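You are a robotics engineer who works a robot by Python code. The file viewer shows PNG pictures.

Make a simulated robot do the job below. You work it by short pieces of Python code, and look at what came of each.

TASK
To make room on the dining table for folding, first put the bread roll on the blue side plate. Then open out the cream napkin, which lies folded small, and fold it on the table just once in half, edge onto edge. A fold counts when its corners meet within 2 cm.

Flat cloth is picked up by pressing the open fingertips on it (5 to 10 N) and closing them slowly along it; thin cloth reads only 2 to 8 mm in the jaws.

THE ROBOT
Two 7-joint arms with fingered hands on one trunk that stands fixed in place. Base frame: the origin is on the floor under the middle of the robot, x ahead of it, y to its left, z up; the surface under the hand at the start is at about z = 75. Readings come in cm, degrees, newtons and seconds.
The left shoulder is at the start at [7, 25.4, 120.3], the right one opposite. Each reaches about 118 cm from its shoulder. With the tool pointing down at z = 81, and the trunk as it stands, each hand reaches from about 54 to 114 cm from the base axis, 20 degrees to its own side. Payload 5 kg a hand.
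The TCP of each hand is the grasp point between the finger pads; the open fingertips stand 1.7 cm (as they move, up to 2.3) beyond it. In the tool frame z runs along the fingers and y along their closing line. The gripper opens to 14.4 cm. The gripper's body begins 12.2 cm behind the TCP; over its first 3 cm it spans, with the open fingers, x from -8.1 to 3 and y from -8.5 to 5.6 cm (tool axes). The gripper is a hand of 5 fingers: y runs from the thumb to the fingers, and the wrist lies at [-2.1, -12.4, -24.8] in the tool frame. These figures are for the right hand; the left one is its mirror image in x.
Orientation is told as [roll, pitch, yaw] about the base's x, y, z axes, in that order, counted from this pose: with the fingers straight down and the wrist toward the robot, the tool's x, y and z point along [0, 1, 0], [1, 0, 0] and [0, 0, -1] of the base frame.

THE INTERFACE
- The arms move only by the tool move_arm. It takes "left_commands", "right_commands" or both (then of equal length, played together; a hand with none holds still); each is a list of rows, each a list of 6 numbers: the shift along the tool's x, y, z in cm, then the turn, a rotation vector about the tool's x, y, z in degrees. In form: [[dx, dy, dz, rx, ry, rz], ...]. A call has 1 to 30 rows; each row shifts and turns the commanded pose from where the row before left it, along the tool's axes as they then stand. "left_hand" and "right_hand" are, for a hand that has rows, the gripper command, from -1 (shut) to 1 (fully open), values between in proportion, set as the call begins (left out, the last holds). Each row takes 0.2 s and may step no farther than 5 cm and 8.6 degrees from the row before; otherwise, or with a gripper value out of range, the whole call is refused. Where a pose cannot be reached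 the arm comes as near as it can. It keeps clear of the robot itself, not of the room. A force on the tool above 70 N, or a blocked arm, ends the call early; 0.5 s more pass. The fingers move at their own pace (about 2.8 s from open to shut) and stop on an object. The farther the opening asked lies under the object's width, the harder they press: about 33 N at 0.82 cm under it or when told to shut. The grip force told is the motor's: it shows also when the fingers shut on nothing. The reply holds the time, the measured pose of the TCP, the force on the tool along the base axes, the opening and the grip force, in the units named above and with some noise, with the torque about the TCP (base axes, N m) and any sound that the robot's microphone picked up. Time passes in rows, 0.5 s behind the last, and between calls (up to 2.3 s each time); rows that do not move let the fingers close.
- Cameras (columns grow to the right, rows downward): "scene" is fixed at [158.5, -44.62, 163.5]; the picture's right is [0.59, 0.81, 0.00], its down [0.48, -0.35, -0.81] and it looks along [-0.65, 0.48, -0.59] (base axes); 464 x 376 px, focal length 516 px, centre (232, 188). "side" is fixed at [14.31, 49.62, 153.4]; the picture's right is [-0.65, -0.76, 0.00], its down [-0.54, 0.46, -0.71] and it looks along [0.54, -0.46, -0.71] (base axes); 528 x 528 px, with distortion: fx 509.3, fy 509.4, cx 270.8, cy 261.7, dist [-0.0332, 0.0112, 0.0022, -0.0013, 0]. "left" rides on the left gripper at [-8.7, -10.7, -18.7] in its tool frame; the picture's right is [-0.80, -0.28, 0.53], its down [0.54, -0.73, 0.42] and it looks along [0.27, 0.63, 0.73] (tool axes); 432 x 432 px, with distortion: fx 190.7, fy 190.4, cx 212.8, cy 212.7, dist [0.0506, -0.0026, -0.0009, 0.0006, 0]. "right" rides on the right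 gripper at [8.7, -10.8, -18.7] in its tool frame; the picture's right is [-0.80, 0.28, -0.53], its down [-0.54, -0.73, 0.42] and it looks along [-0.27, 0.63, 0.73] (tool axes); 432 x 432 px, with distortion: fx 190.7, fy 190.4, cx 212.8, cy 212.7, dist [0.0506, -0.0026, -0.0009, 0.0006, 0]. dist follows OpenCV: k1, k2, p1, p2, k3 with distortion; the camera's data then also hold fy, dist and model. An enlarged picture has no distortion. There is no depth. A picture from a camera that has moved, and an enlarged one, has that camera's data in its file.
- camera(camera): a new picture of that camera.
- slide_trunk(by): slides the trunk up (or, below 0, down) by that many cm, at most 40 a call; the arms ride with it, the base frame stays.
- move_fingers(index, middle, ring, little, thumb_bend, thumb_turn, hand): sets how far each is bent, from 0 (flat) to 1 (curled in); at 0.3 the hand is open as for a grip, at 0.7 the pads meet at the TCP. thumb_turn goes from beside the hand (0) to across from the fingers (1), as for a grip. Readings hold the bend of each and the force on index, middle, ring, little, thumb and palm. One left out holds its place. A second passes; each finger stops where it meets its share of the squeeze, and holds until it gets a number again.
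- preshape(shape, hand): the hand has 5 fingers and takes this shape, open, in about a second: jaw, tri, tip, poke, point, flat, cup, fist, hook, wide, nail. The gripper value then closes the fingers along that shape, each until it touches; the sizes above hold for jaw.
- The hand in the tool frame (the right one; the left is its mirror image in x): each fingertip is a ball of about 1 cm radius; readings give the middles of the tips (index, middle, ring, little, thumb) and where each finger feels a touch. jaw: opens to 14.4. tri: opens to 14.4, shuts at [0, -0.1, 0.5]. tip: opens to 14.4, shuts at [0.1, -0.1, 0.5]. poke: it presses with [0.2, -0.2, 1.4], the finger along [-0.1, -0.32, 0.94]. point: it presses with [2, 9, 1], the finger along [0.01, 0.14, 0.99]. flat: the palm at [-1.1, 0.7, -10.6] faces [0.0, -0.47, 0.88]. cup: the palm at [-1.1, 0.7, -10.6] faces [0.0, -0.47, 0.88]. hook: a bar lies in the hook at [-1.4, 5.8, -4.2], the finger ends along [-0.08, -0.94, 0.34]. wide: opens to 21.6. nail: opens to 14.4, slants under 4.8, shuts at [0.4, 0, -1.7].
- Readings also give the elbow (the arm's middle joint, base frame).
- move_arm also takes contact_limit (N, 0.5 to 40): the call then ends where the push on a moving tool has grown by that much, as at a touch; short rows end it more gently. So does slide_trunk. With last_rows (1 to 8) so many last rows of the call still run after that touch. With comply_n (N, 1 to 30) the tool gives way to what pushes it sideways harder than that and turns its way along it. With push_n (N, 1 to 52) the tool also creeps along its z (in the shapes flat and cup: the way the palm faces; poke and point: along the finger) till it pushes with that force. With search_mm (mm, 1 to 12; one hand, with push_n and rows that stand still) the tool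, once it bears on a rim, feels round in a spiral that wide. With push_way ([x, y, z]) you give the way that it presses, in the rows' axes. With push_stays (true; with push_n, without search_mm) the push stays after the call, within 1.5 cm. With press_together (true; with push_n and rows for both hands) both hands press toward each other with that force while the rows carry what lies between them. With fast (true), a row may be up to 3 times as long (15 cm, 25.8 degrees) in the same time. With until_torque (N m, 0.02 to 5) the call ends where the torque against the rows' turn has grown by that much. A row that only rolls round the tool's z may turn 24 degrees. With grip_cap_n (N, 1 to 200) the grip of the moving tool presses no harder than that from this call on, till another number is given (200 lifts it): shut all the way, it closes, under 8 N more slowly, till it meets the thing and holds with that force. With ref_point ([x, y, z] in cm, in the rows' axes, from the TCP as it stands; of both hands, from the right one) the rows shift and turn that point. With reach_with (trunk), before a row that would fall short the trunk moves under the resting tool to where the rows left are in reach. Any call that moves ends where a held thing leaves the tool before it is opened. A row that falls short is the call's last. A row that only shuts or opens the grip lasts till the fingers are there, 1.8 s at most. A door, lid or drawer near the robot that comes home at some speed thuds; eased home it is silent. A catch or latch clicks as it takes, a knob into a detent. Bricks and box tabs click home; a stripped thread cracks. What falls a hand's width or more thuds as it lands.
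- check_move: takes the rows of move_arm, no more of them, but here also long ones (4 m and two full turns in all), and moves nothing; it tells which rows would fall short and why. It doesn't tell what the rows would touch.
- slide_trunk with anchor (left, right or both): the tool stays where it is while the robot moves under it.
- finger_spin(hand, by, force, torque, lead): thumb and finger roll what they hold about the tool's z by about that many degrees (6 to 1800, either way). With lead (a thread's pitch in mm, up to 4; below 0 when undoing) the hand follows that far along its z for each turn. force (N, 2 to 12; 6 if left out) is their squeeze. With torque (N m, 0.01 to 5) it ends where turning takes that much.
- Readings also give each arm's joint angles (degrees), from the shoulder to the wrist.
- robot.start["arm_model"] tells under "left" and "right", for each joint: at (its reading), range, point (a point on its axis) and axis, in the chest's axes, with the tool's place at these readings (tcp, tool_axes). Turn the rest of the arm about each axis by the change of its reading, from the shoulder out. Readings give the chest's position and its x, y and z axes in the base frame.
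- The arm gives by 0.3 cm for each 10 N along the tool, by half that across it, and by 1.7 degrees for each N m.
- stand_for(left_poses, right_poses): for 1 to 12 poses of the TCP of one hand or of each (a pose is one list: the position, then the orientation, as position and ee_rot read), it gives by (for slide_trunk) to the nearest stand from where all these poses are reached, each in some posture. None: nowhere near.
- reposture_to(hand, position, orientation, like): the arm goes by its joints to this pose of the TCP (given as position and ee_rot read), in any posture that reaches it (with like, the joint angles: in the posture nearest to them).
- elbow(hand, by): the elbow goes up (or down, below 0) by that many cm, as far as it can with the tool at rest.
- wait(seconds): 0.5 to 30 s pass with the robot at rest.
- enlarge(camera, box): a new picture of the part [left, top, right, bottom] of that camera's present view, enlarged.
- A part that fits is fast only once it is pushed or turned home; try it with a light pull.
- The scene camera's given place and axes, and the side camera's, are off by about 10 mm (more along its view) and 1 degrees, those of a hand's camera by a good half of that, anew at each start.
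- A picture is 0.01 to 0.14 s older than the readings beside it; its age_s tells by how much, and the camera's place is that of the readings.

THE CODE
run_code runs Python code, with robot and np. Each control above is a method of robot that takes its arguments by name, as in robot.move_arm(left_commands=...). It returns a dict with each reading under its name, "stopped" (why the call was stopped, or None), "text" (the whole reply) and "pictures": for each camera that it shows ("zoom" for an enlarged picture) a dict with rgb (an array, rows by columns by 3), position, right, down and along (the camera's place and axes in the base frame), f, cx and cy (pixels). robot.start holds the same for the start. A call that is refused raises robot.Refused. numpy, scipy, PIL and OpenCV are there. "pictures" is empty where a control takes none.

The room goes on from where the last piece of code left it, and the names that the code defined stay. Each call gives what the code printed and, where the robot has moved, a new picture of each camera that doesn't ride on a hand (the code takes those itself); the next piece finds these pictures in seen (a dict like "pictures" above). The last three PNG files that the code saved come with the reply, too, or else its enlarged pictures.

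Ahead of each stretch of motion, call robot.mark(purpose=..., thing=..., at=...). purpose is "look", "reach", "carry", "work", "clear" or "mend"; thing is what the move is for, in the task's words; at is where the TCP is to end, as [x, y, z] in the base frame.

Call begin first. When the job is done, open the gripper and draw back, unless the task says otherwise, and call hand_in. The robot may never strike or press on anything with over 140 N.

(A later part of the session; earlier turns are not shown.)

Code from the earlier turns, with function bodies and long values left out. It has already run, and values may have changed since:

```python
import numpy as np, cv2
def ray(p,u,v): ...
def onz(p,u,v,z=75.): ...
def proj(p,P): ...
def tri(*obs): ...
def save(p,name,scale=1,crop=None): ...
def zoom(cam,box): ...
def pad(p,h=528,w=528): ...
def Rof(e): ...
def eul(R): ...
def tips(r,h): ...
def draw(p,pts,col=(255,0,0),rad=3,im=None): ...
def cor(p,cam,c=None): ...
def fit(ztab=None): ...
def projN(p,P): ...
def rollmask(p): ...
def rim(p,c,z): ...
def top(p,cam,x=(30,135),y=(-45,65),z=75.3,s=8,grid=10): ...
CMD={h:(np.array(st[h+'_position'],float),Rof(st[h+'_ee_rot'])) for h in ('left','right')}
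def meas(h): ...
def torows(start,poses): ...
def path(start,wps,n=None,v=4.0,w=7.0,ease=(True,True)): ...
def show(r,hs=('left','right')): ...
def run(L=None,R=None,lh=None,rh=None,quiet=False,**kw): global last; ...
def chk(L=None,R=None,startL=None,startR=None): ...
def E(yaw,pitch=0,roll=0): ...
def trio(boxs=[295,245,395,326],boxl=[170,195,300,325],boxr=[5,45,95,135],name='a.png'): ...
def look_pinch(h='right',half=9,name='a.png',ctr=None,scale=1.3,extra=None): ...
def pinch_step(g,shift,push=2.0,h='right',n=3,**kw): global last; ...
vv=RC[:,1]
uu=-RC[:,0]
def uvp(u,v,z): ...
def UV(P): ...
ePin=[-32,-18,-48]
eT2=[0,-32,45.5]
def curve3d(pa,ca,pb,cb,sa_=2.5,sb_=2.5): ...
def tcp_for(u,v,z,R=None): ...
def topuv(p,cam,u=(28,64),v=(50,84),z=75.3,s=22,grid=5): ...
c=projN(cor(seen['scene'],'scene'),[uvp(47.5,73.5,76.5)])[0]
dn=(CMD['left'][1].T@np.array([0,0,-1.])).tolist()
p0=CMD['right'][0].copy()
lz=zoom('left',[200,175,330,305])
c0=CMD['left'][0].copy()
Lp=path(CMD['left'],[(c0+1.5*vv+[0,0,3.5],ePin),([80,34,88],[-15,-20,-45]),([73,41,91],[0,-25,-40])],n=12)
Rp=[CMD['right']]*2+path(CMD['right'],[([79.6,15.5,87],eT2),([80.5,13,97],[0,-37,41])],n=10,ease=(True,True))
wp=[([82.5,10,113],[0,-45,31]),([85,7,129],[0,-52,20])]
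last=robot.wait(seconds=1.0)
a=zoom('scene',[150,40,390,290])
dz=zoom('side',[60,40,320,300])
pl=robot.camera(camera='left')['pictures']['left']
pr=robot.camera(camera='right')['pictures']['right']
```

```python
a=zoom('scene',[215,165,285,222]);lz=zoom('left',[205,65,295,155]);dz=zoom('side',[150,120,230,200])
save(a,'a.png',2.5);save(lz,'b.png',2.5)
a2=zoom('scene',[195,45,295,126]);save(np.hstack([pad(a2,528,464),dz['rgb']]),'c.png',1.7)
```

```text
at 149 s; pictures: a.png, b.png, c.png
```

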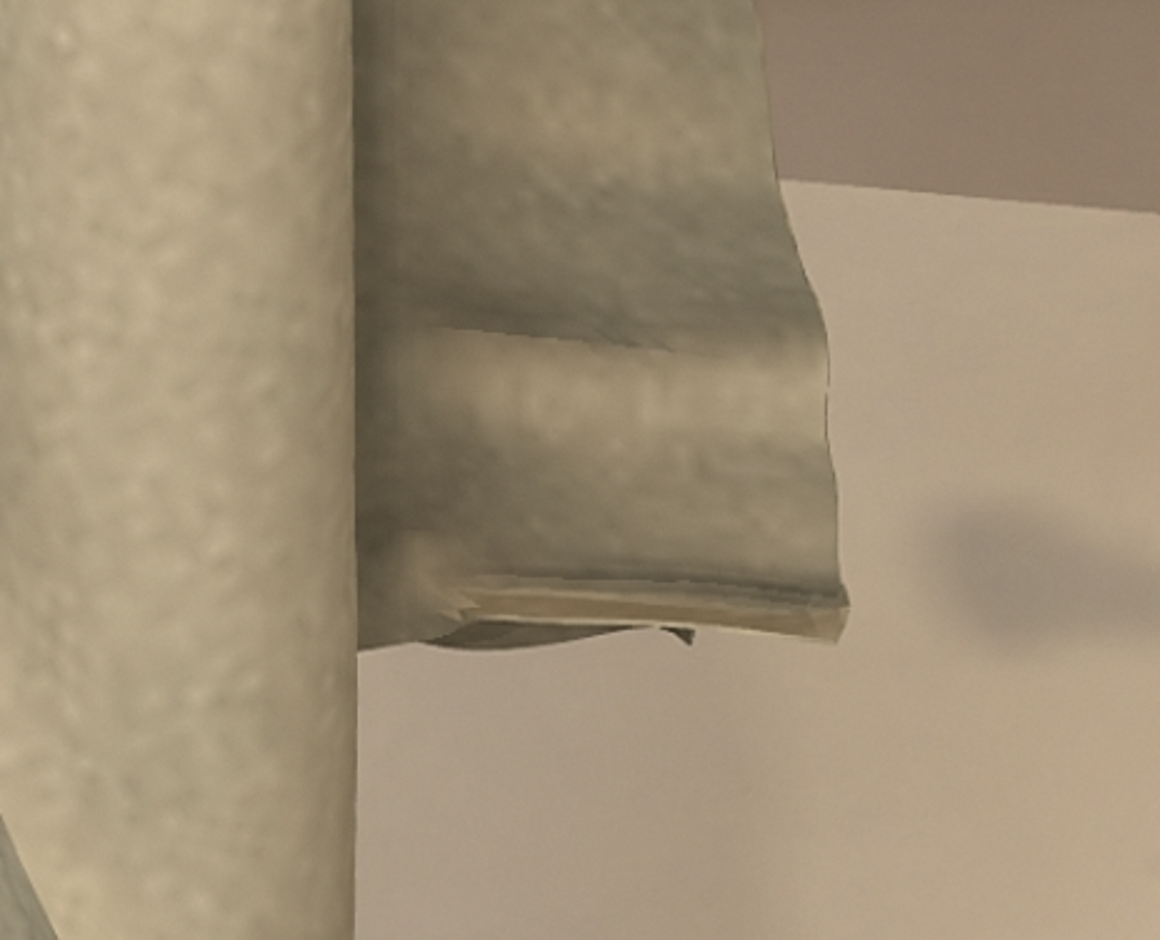

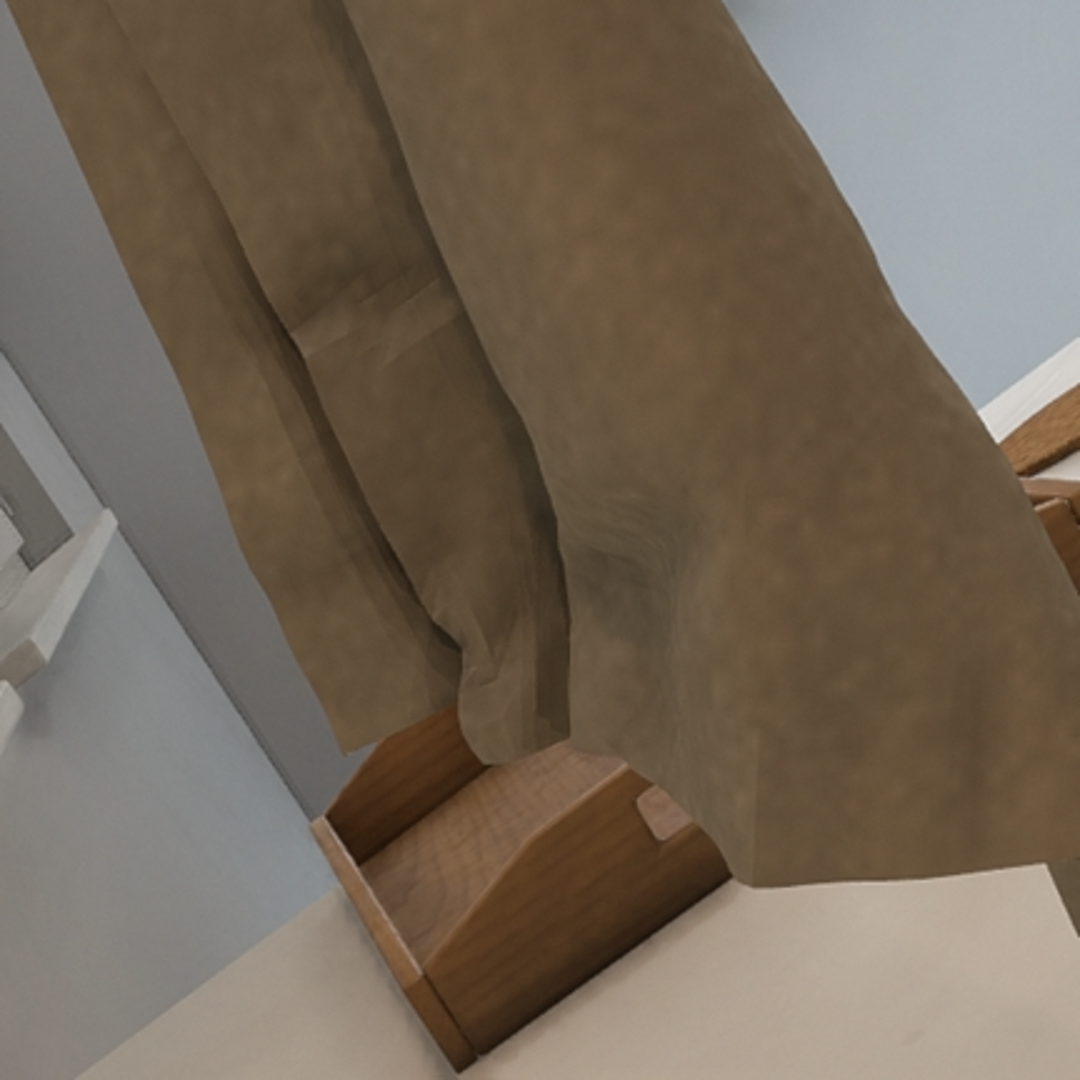

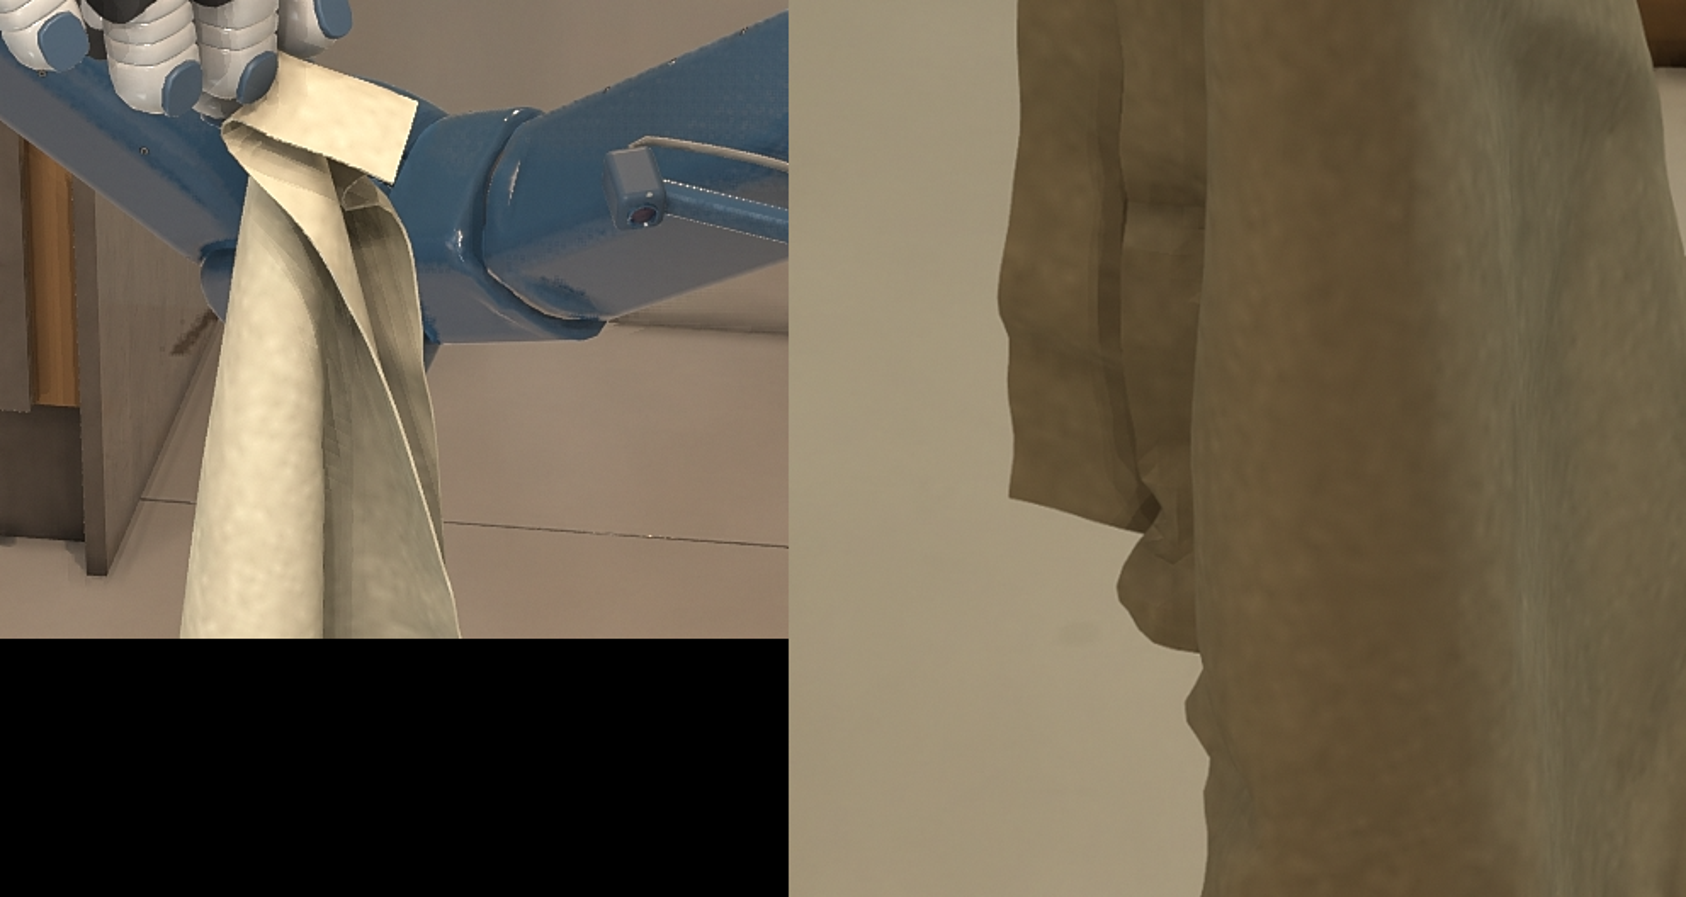

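```python
sa=cor(a,'scene');la=cor(lz,'left');da=cor(dz,'side')
def sd(x,y): return ((x-789)/1.7,y/1.7)
print('L4c',[ (UV(X),e) for X,e in [tri((sa,838/2.5,640/2.5),(la,345/2.5,755/2.5),(da,*sd(1009,497)))]])
print('L2c',[ (UV(X),e) for X,e in [tri((sa,692/2.5,645/2.5),(la,490/2.5,765/2.5)),tri((sa,692/2.5,645/2.5),(la,460/2.5,722/2.5)),tri((sa,692/2.5,645/2.5),(da,*sd(1117,588)))]])
print('L2 kink',[ (UV(X),e) for X,e in [tri((la,292/2.5,335/2.5),(da,*sd(1126,200))),tri((la,462/2.5,650/2.5),(da,*sd(1162,505)))]])
dzz=zoom('side',[150,170,250,270]);azz=zoom('scene',[185,190,275,263]);lzz=zoom('left',[230,75,330,175])
save(np.hstack([pad(azz,528,464),dzz['rgb'],pad(lzz,528,432)]),'a.png',1.3)
print(UV(meas('right')[0]))
```

```text
L4c [(array([56.64, 72.6 , 95.97]), [0.13, 0.1, 0.03])]
L2c [(array([55.04, 70.46, 94.43]), [0.04, 0.04]), (array([56.08, 70.55, 95.23]), [0.02, 0.02]), (array([55.61, 70.56, 94.9 ]), [0.08, 0.08])]
L2 kink [(array([ 56.05,  69.57, 102.42]), [0.02, 0.02]), (array([56.27, 69.84, 96.24]), [0.03, 0.03])]
[ 56.18  64.28 129.28]
at 152 s; pictures: a.png
```

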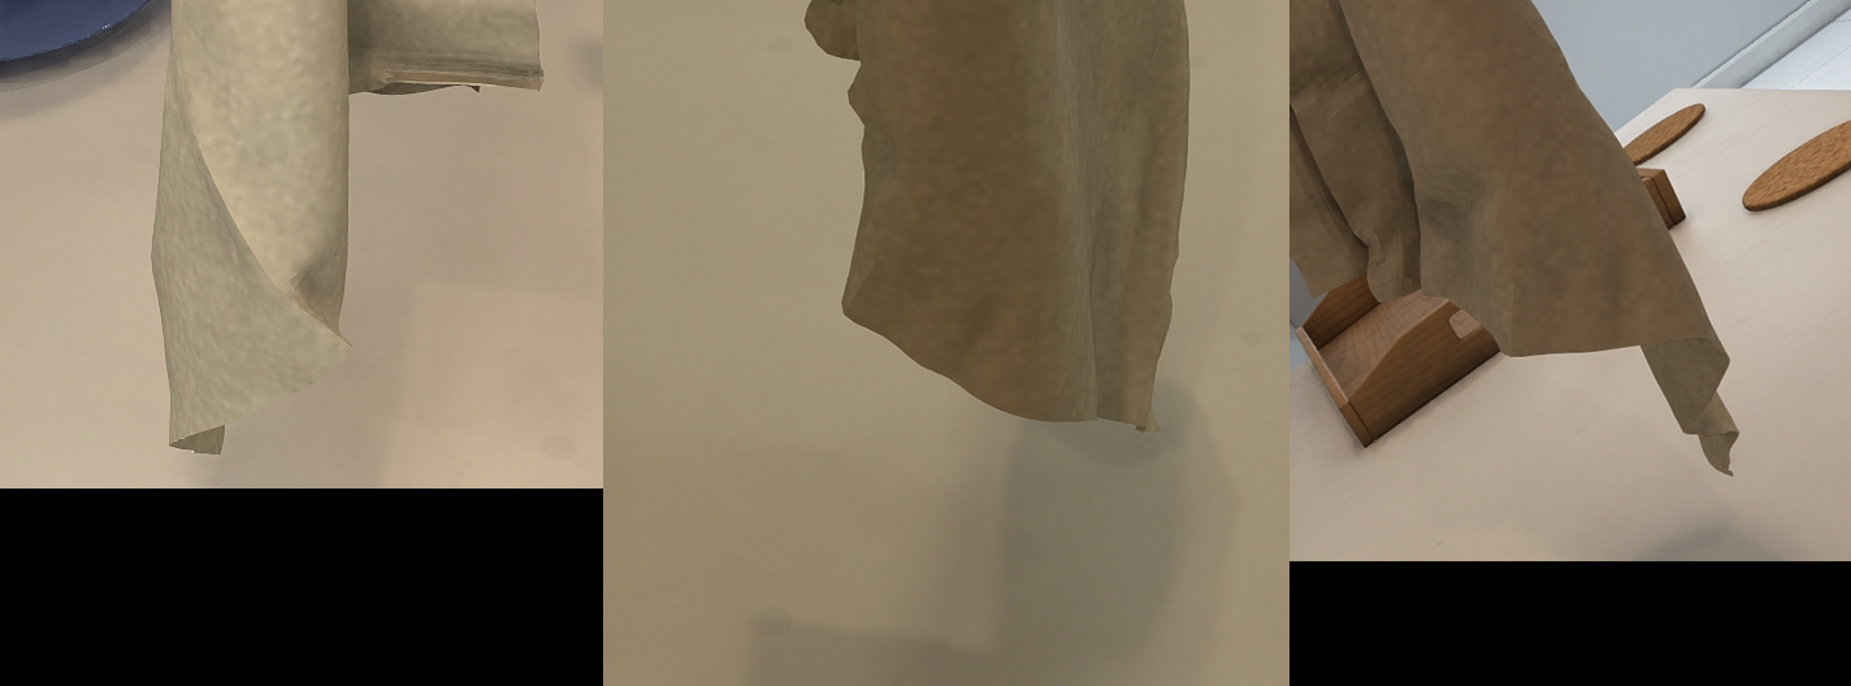

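```python
eH=[-90,0,0]
print(Rof(eH))
wpR=[([82,9,129],[0,-52,64])]
wpL=[([76,36,95],[-45,-15,-20]),([79,26,97],eH)]
chk(R=wpR);chk(L=wpL+[([82,15,97],eH),([82,25,110],[-45,-10,0]),([82,28,120],[0,-25,0])])
```

```text
[[ 0.  1.  0.]
 [ 0.  0. -1.]
 [-1.  0. -0.]]
every row is in reach
right fingertips at the last pose, as now bent (base frame): [[81.6, 9.6, 129.3], [83.7, 8.3, 129.1], [85.7, 6.9, 129.3], [87.1, 4.9, 130.7], [82.1, 8.1, 128.0]]
every row is in reach
left fingertips at the last pose, as now bent (base frame): [[82.3, 27.4, 119.4], [78.8, 28.8, 125.6], [77.8, 31.1, 126.4], [77.3, 32.9, 127.1], [79.2, 26.8, 124.7]]
at 154 s; pictures: scene, side
```

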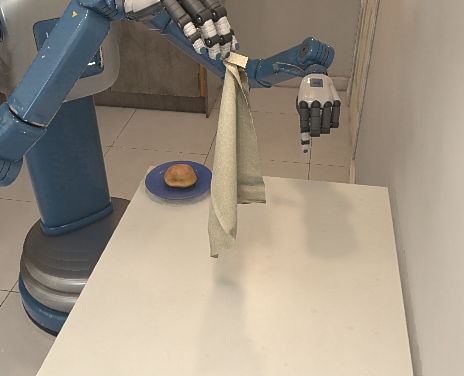

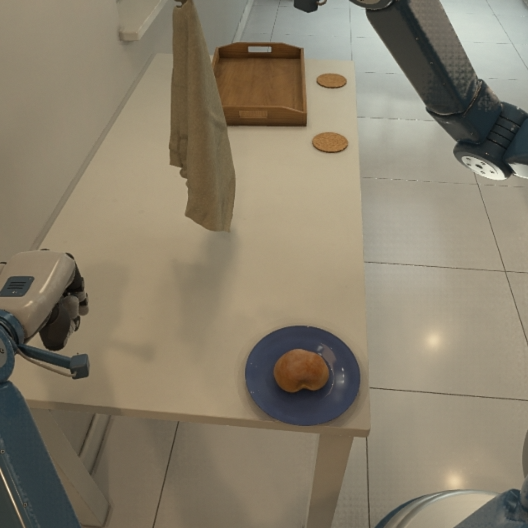

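```python
robot.mark(purpose='reach',thing='cream napkin',at=[81,15,97])
last=robot.preshape(shape='jaw',hand='left')
Rp=path(CMD['right'],wpR,n=18);Lp=path(CMD['left'],wpL,n=18)
run(L=Lp,R=Rp,lh=-0.4)
last=robot.wait(seconds=2.0);print(last['left_fingertips'],last['left_bend'])
def views(ctr,half=10,cams=('scene','side','left'),name='a.png',scale=1.15):
    return look_pinch(half=half,ctr=ctr,extra=list(cams),name=name,scale=scale)
o=views([82,17,97])
pl=robot.camera(camera='left')['pictures']['left'];save(pl,'b.png',2)
```

```text
t 158.9 stopped None
  left [79.06, 25.59, 96.79] [-89.5, 0.0, 0.4] F [-0.7, 0.0, -0.4] open 4.4 grip 0.0 ff [0.1, 0.1, 0.0, 0.0, 0.0, 0.0]
  right [82.13, 8.48, 129.34] [0.8, -52.2, 63.5] F [-0.2, -0.5, -0.7] open 0.0 grip 8.0 ff [0.0, 0.0, 0.0, 0.0, 0.0, 0.0]
  > left joints allow a turn about the tool's z of: [100.0, -140.0]
  > right joints allow a turn about the tool's z of: [170.0, -160.0]
[[-0.82, 3.24, 0.59], [1.66, 3.16, 0.53], [3.94, 3.29, 0.01], [6.16, 3.52, -1.73], [-0.02, -3.25, 0.43]] [0.58, 0.58, 0.58, 0.58, 0.58, 1.0]
at 162 s; pictures: scene, side, a.png, b.png
```

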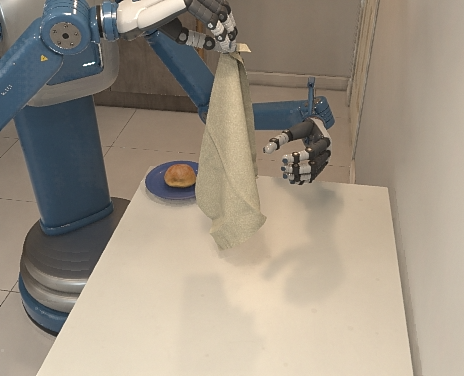

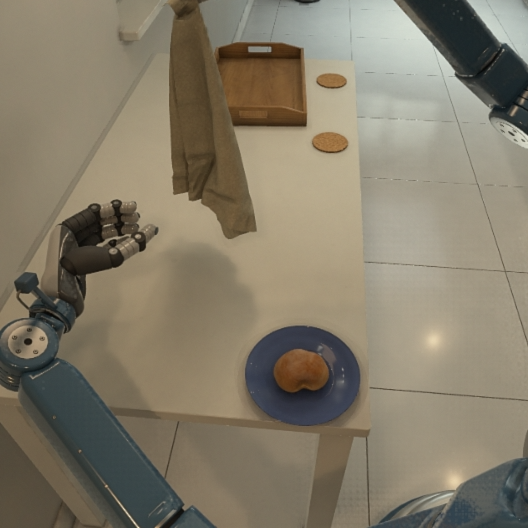

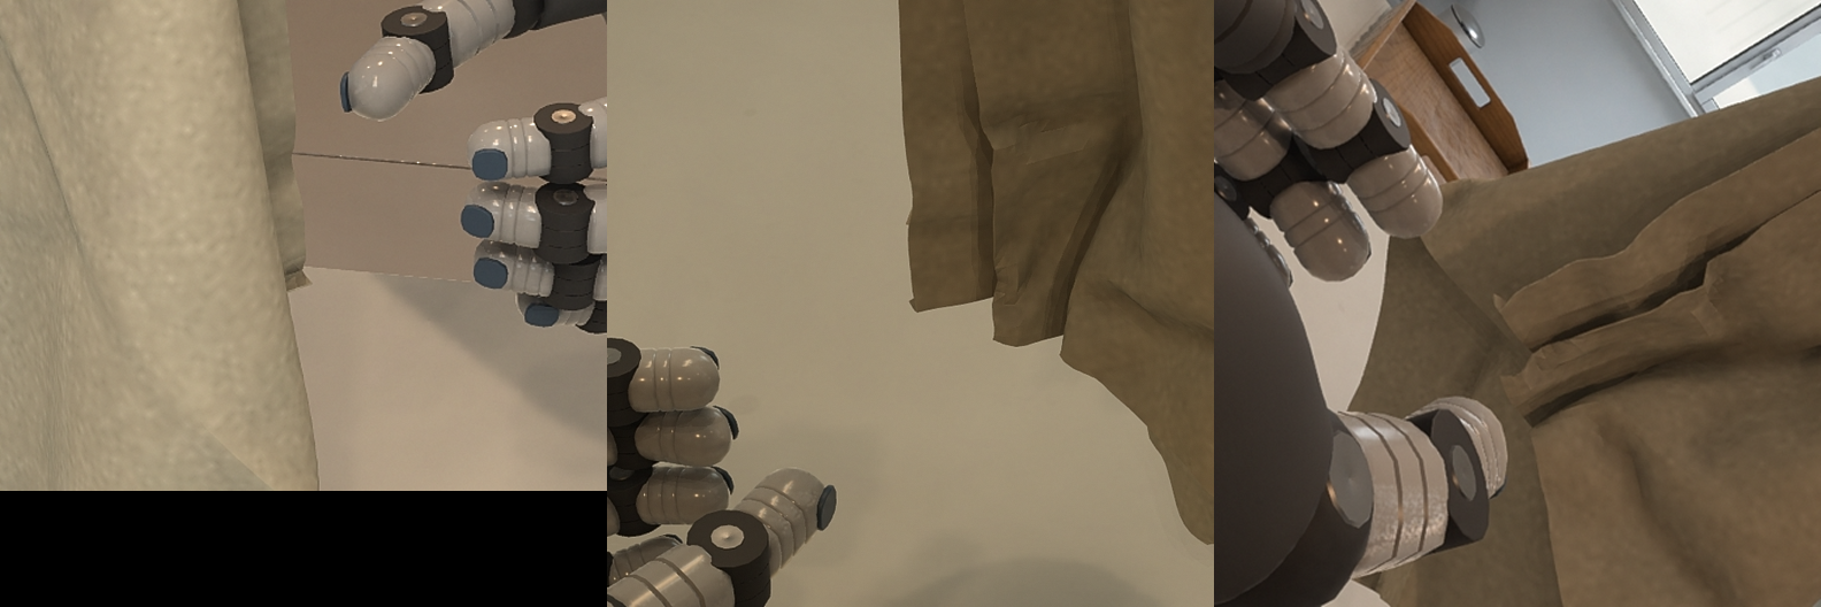

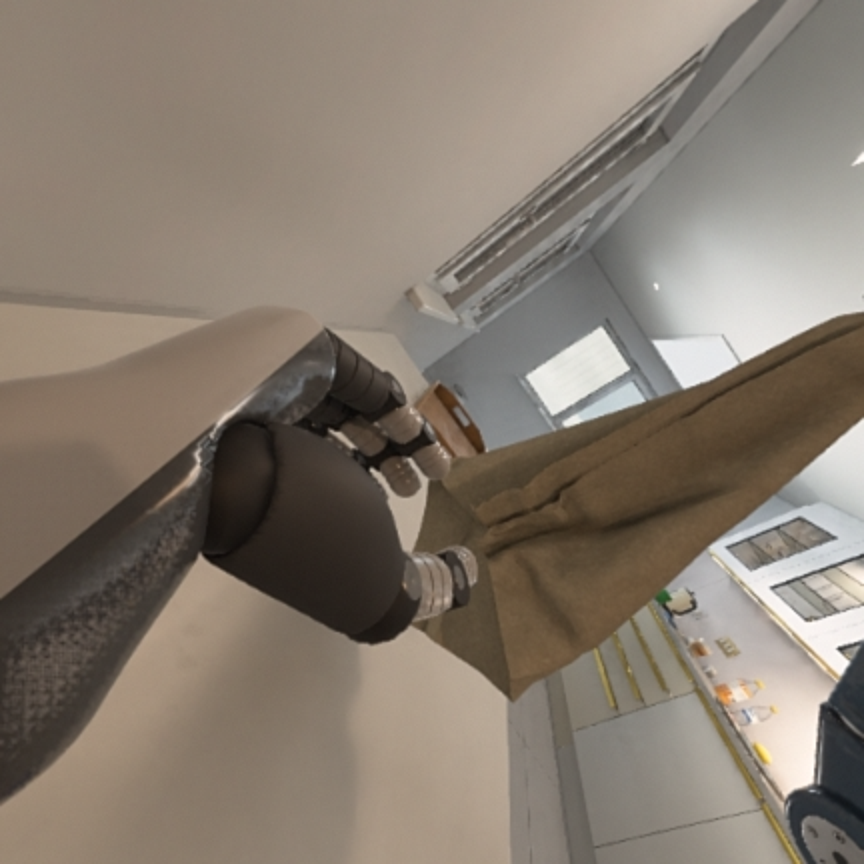

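```python
def edge_probe():
    d=zoom('side',[160,150,240,230]);h=d['rgb'].astype(float);m=(h[...,2]<82)&(h[...,0]<135)
    r=np.argwhere(m[200:260]);return r[:,1].min()
ps=[]
for i in range(6):
    last=robot.wait(seconds=0.5);ps.append(edge_probe())
print(ps)
dz=zoom('side',[155,140,235,220]);lz=zoom('left',[215,210,315,310]);a=zoom('scene',[225,140,295,197])
save(dz,'a.png',2);save(lz,'b.png',2.5);save(a,'c.png',2)
```

```text
[np.int64(81), np.int64(82), np.int64(81), np.int64(84), np.int64(80), np.int64(81)]
at 168 s; pictures: scene, side, a.png, b.png, c.png
```

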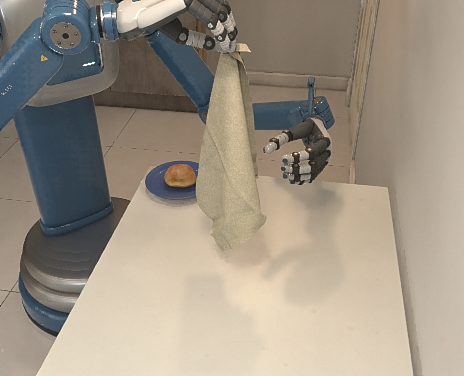

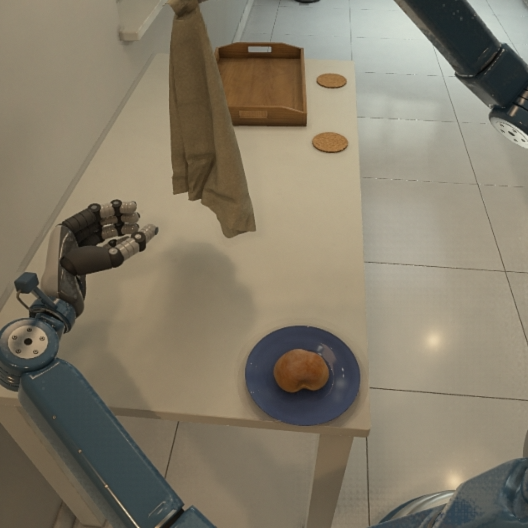

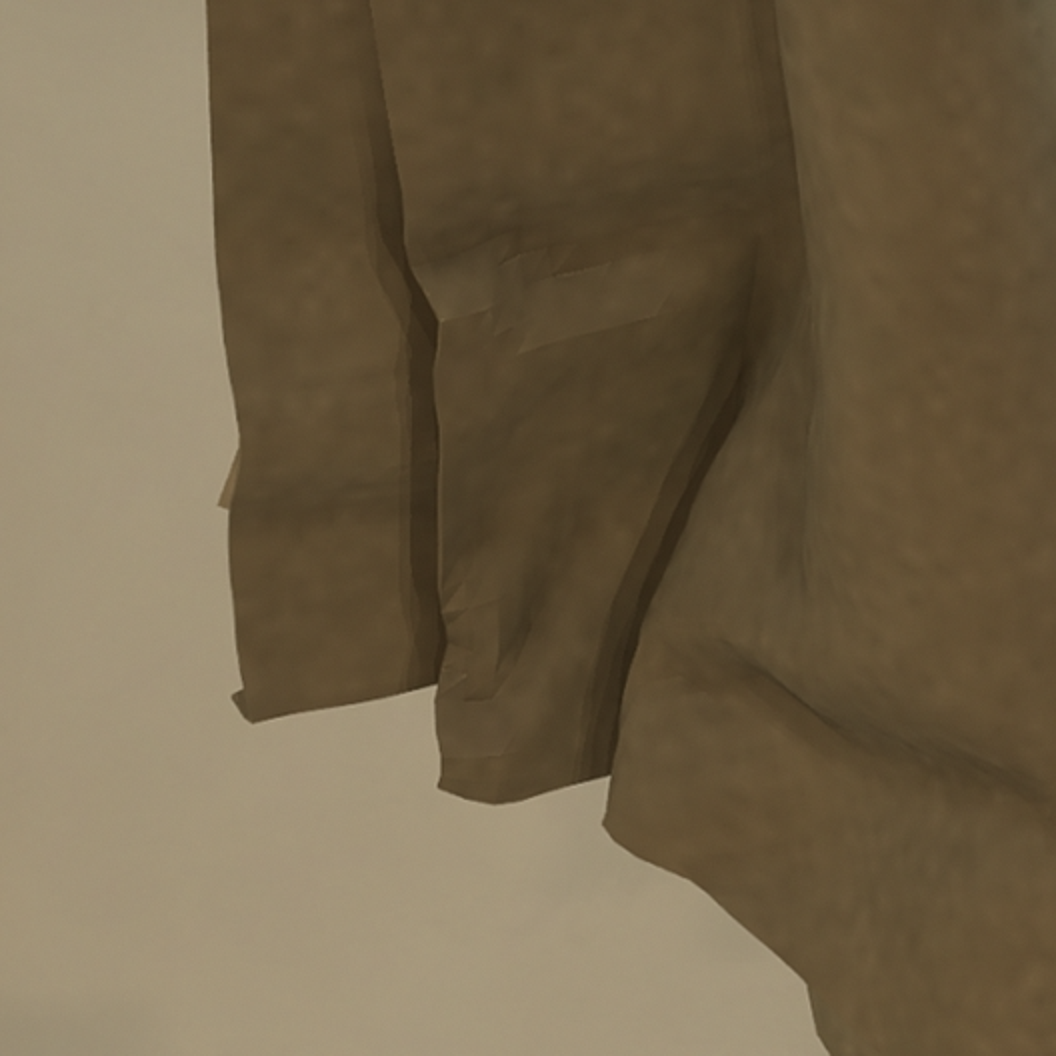

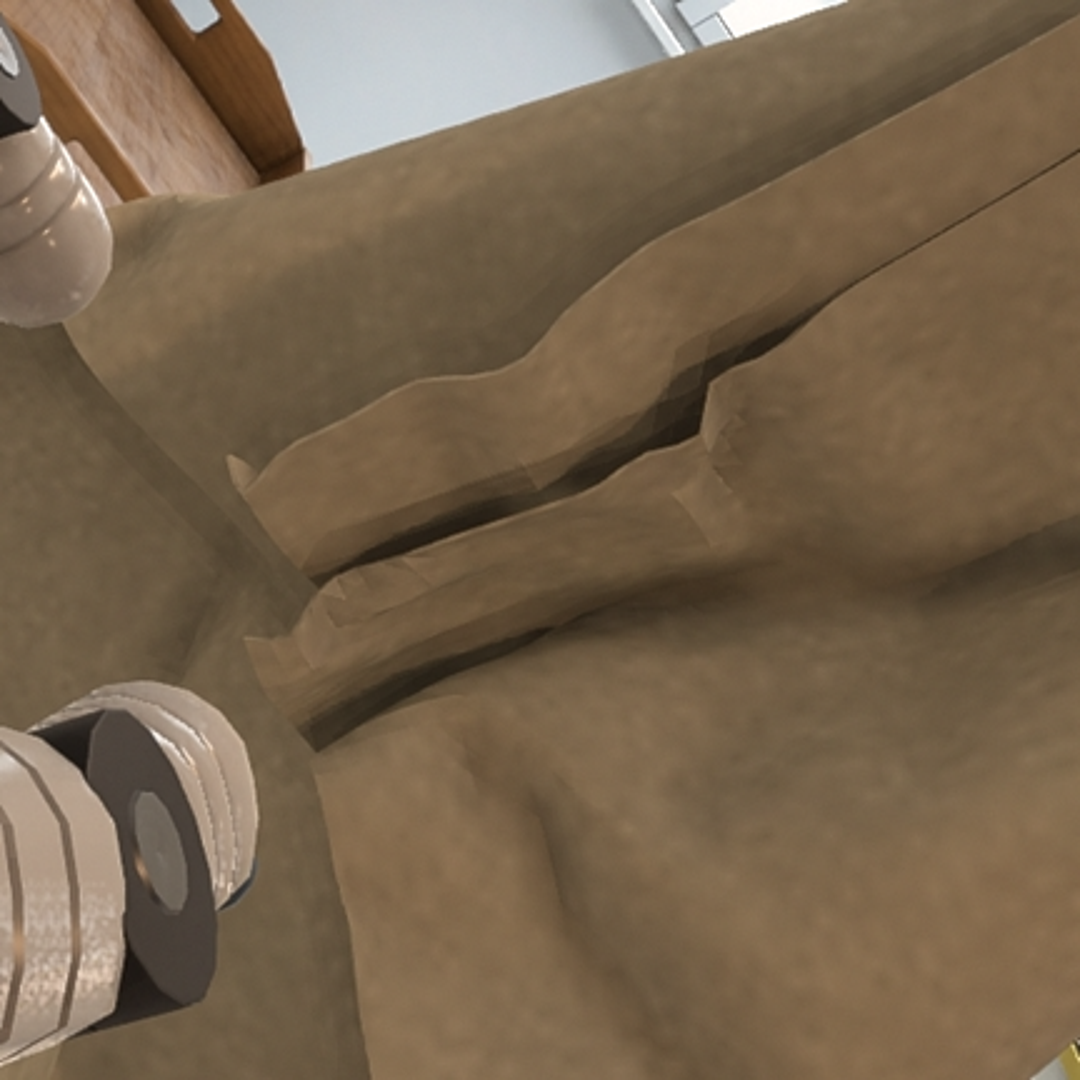

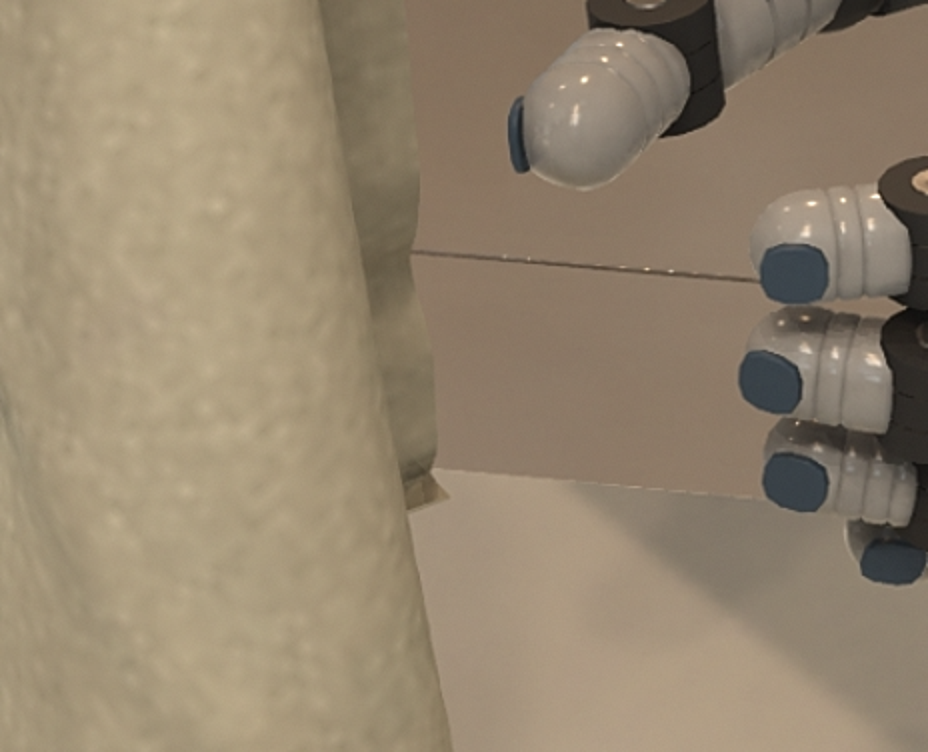

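```python
la=cor(lz,'left');da=cor(dz,'side');sa=cor(a,'scene')
def t2(d_,l_): 
    X,e=tri((da,d_[0]/2,d_[1]/2),(la,l_[0]/2.5,l_[1]/2.5));return X,e
print('L4 hem tip',t2((232,695),(228,457)),tri((sa,449/2,496/2),(la,228/2.5,457/2.5),(da,116,347.5)))
print('L4 fold',t2((252,722),(243,495)))
print('L4 kink',t2((240,440),(528,355)))
print('L2 tip',t2((438,787),(245,637)))
print('L2 crimp',t2((443,650),(335,578)))
print('L2 kink1',t2((440,322),(700,432)))
print('L2 kink2',t2((408,262),(710,382)))
print('pleat',t2((603,825),(315,765)),t2((650,630),(460,700)))
def c3(pa,ca,pb,cb,sa_,sb_):
    r=curve3d(pa,ca,pb,cb,sa_,sb_);return np.c_[r[:,:1]*uu[:2]+r[:,1:2]*vv[:2],r[:,2:]]
print(c3(la,[(290,445),(350,412),(415,381),(480,374),(580,295),(650,243),(800,165)],da,[(252,722),(243,690),(230,560),(235,500),(240,440),(225,350),(213,220),(206,0)],2.5,2))
print(c3(la,[(290,635),(400,555),(500,520),(580,492),(640,458),(770,350),(840,295)],da,[(438,787),(435,710),(443,650),(440,500),(437,380),(440,322),(408,262),(400,170),(372,0)],2.5,2))
```

```text
L4 hem tip (array([83.08, 16.52, 96.14]), [0.01, 0.01]) (array([82.96, 16.6 , 96.22]), [0.07, 0.08, 0.02])
L4 fold (array([82.34, 16.65, 96.17]), [0.02, 0.02])
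L4 kink (array([ 82.24,  16.18, 100.78]), [0.09, 0.09])
L2 tip (array([81.28, 14.54, 94.62]), [0.04, 0.04])
L2 crimp (array([81.82, 13.8 , 96.2 ]), [0.08, 0.08])
L2 kink1 (array([ 81.1 ,  13.57, 102.09]), [0.08, 0.08])
L2 kink2 (array([ 81.76,  13.53, 102.61]), [0.03, 0.03])
pleat (array([79.52, 13.03, 94.35]), [0.12, 0.12]) (array([79.98, 11.59, 96.6 ]), [0.01, 0.01])
[[ 82.79  16.43  97.09   0.01]
 [ 82.82  16.34  98.12   0.01]
 [ 82.86  16.1   99.16   0.01]
 [ 82.4   16.19 100.09   0.01]
 [ 82.92  15.77 101.85   0.  ]
 [ 83.19  15.54 103.06   0.02]
 [ 83.3   15.16 105.43   0.01]]
[[ 80.95  14.65  95.38   0.01]
 [ 81.58  13.86  97.28   0.02]
 [ 81.29  13.86  98.91   0.02]
 [ 81.16  13.76 100.2    0.02]
 [ 81.23  13.6  101.19   0.  ]
 [ 81.8   13.44 103.6    0.01]
 [ 82.14  13.23 104.89   0.02]]
at 168 s; pictures: none, as the robot has not moved
```

```python
off=meas('left')[0]-CMD['left'][0];print(off)
robot.mark(purpose='reach',thing='cream napkin',at=[81.3,12.9,98.2])
o_=-off*0.6
Lp=path(CMD['left'],[(np.array([77.3,19.5,98.2])+o_,eH),(np.array([77.3,16.2,98.2])+o_,eH)],v=2.5)
Lp+=path(Lp[-1],[(np.array([78.3,15.9,98.2])+o_,eH),(np.array([80.4,15.85,98.2])+o_,eH)],n=6)
run(L=Lp)
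print(tips(last,'left'))
dz=zoom('side',[135,135,235,235]);lz=zoom('left',[195,205,305,315]);a=zoom('scene',[220,140,290,197])
save(dz,'a.png',2);save(lz,'b.png',2.5);save(a,'c.png',2)
```

```text
[ 0.1  -0.45 -0.21]
t 170.9 stopped None
  left [80.37, 15.84, 98.08] [-89.6, 0.1, 0.4] F [-0.1, -0.2, 0.3] open 4.4 grip 0.1 ff [0.1, 0.1, 0.0, 0.0, 0.0, 0.1]
  > left joints allow a turn about the tool's z of: [120.0, -160.0]
[[83.62 15.27 98.89]
 [83.53 15.34 96.41]
 [83.65 15.88 94.13]
 [83.87 17.64 91.93]
 [77.12 15.39 98.1 ]]
at 171 s; pictures: scene, side, a.png, b.png, c.png
```

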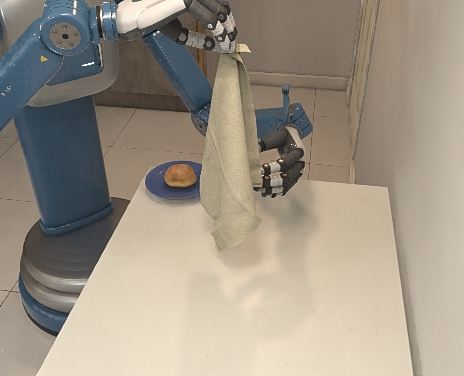

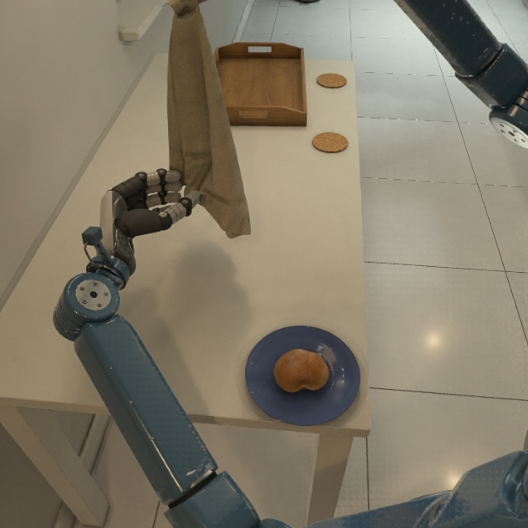

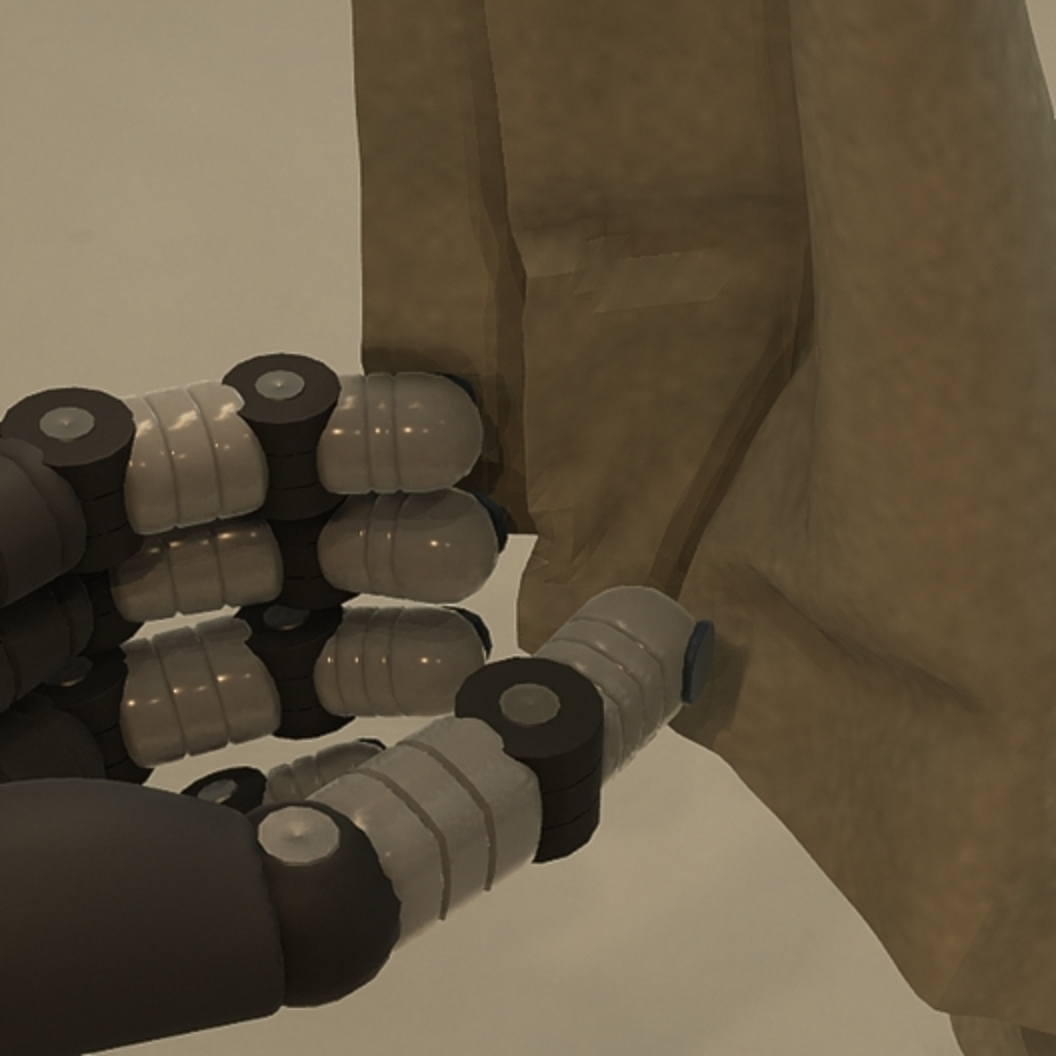

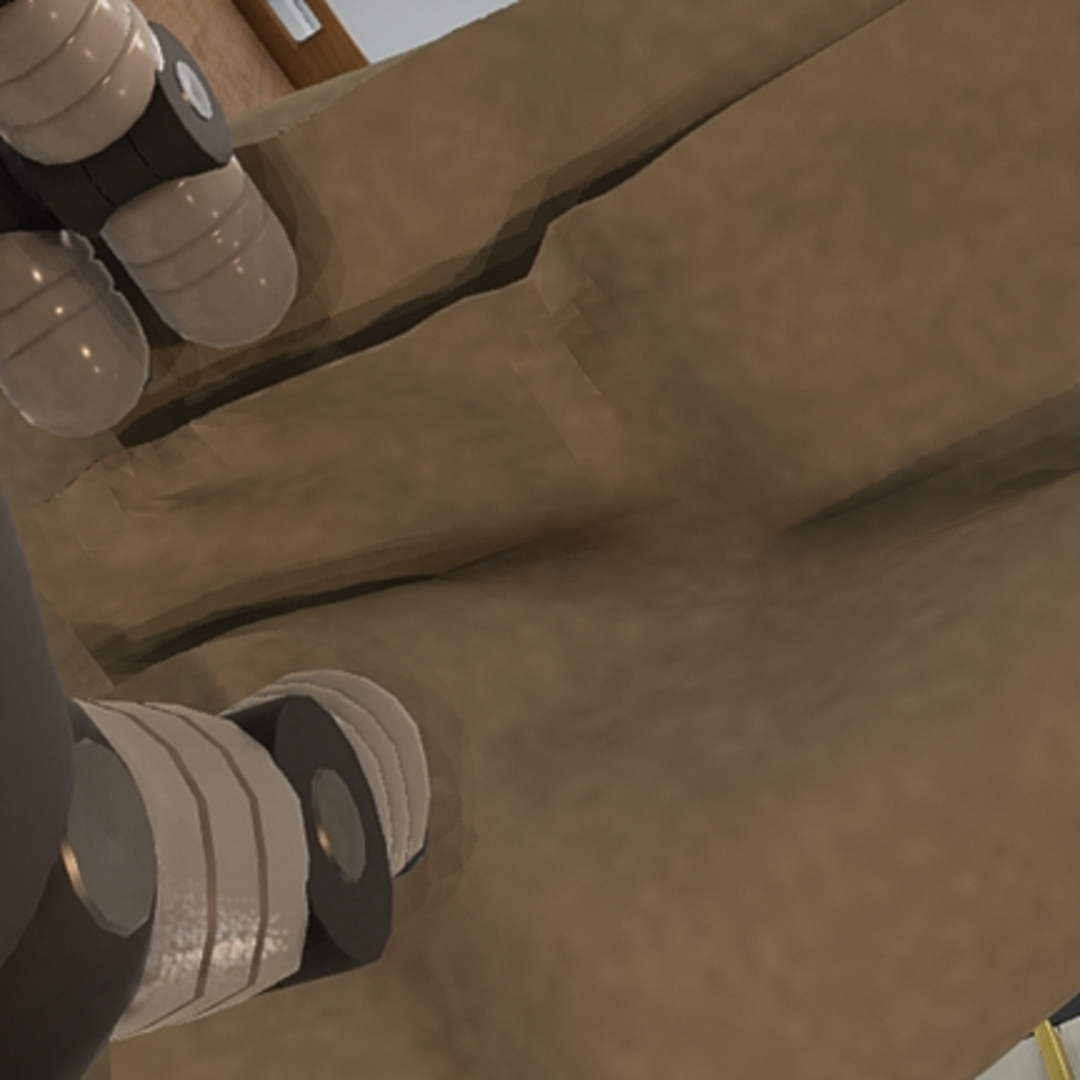

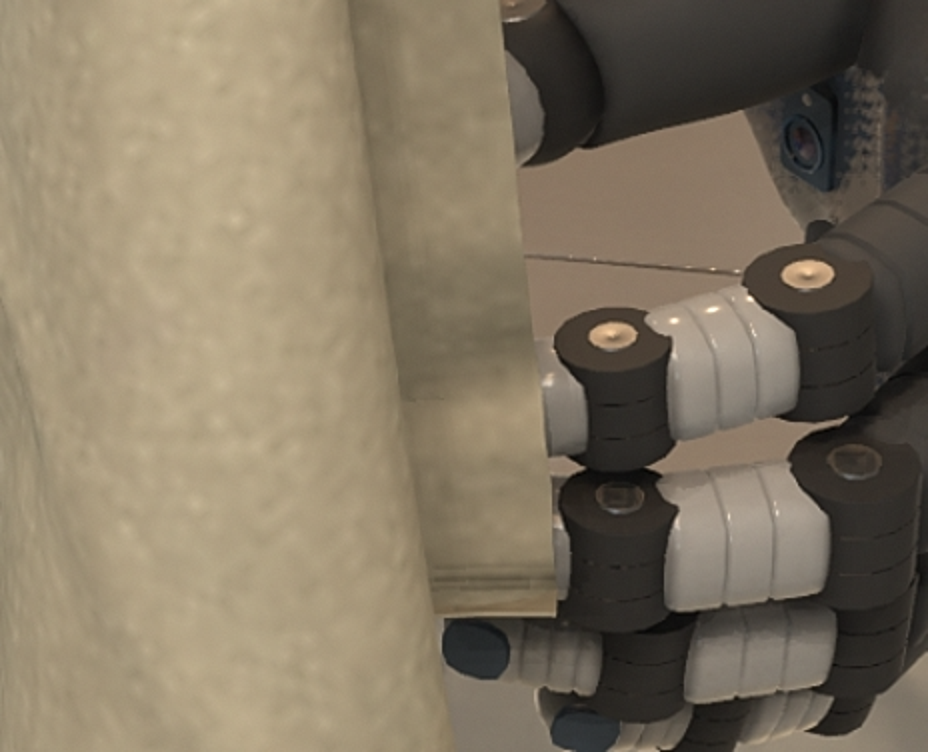

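```python
la=cor(lz,'left');da=cor(dz,'side')
print('kink1',t2((526,278),(528,277)),'kink2',t2((512,233),(549,223)),'crimp',t2((538,540),(115,450)))
print(c3(la,[(60,495),(115,450),(190,422),(280,385),(380,343),(455,300)],da,[(518,648),(519,590),(538,540),(527,490),(526,380),(526,278),(512,233)],2.5,2))
```

```text
kink1 (array([ 82.13,  13.53, 102.05]), [0.06, 0.06]) kink2 (array([ 82.75,  13.34, 102.55]), [0.04, 0.04]) crimp (array([83.25, 13.45, 95.8 ]), [0.19, 0.19])
[[ 82.14  14.75  95.35   0.01]
 [ 82.7   14.12  96.     0.  ]
 [ 82.63  13.87  97.07   0.01]
 [ 82.38  13.93  98.51   0.02]
 [ 82.18  13.85  99.97   0.01]
 [ 82.31  13.61 101.05   0.01]]
at 171 s; pictures: none, as the robot has not moved
```

```python
c0=CMD['left'][0].copy()
Lp=path(CMD['left'],[(c0+[1.5,-0.1,0],eH),(c0+[2.0,-1.2,0],eH),(c0+[2.1,-3.1,0],eH)],n=8)
run(L=Lp+[Lp[-1]]*2)
print(tips(last,'left'))
dz=zoom('side',[135,125,235,225]);lz=zoom('left',[180,200,290,310]);a=zoom('scene',[220,140,290,197])
save(dz,'a.png',2);save(lz,'b.png',2.5);save(a,'c.png',2)
```

```text
t 175.4 stopped None
  left [82.67, 12.89, 97.86] [-89.6, 0.1, 0.4] F [-0.2, -0.4, -0.1] open 4.4 grip 0.1 ff [0.1, 0.0, 0.1, 0.0, 0.0, 0.0]
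  > left joints allow a turn about the tool's z of: [110.0, -150.0]
[[85.92 12.32 98.67]
 [85.83 12.39 96.19]
 [85.95 12.93 93.91]
 [86.17 14.69 91.71]
 [79.42 12.44 97.88]]
at 176 s; pictures: scene, side, a.png, b.png, c.png
```

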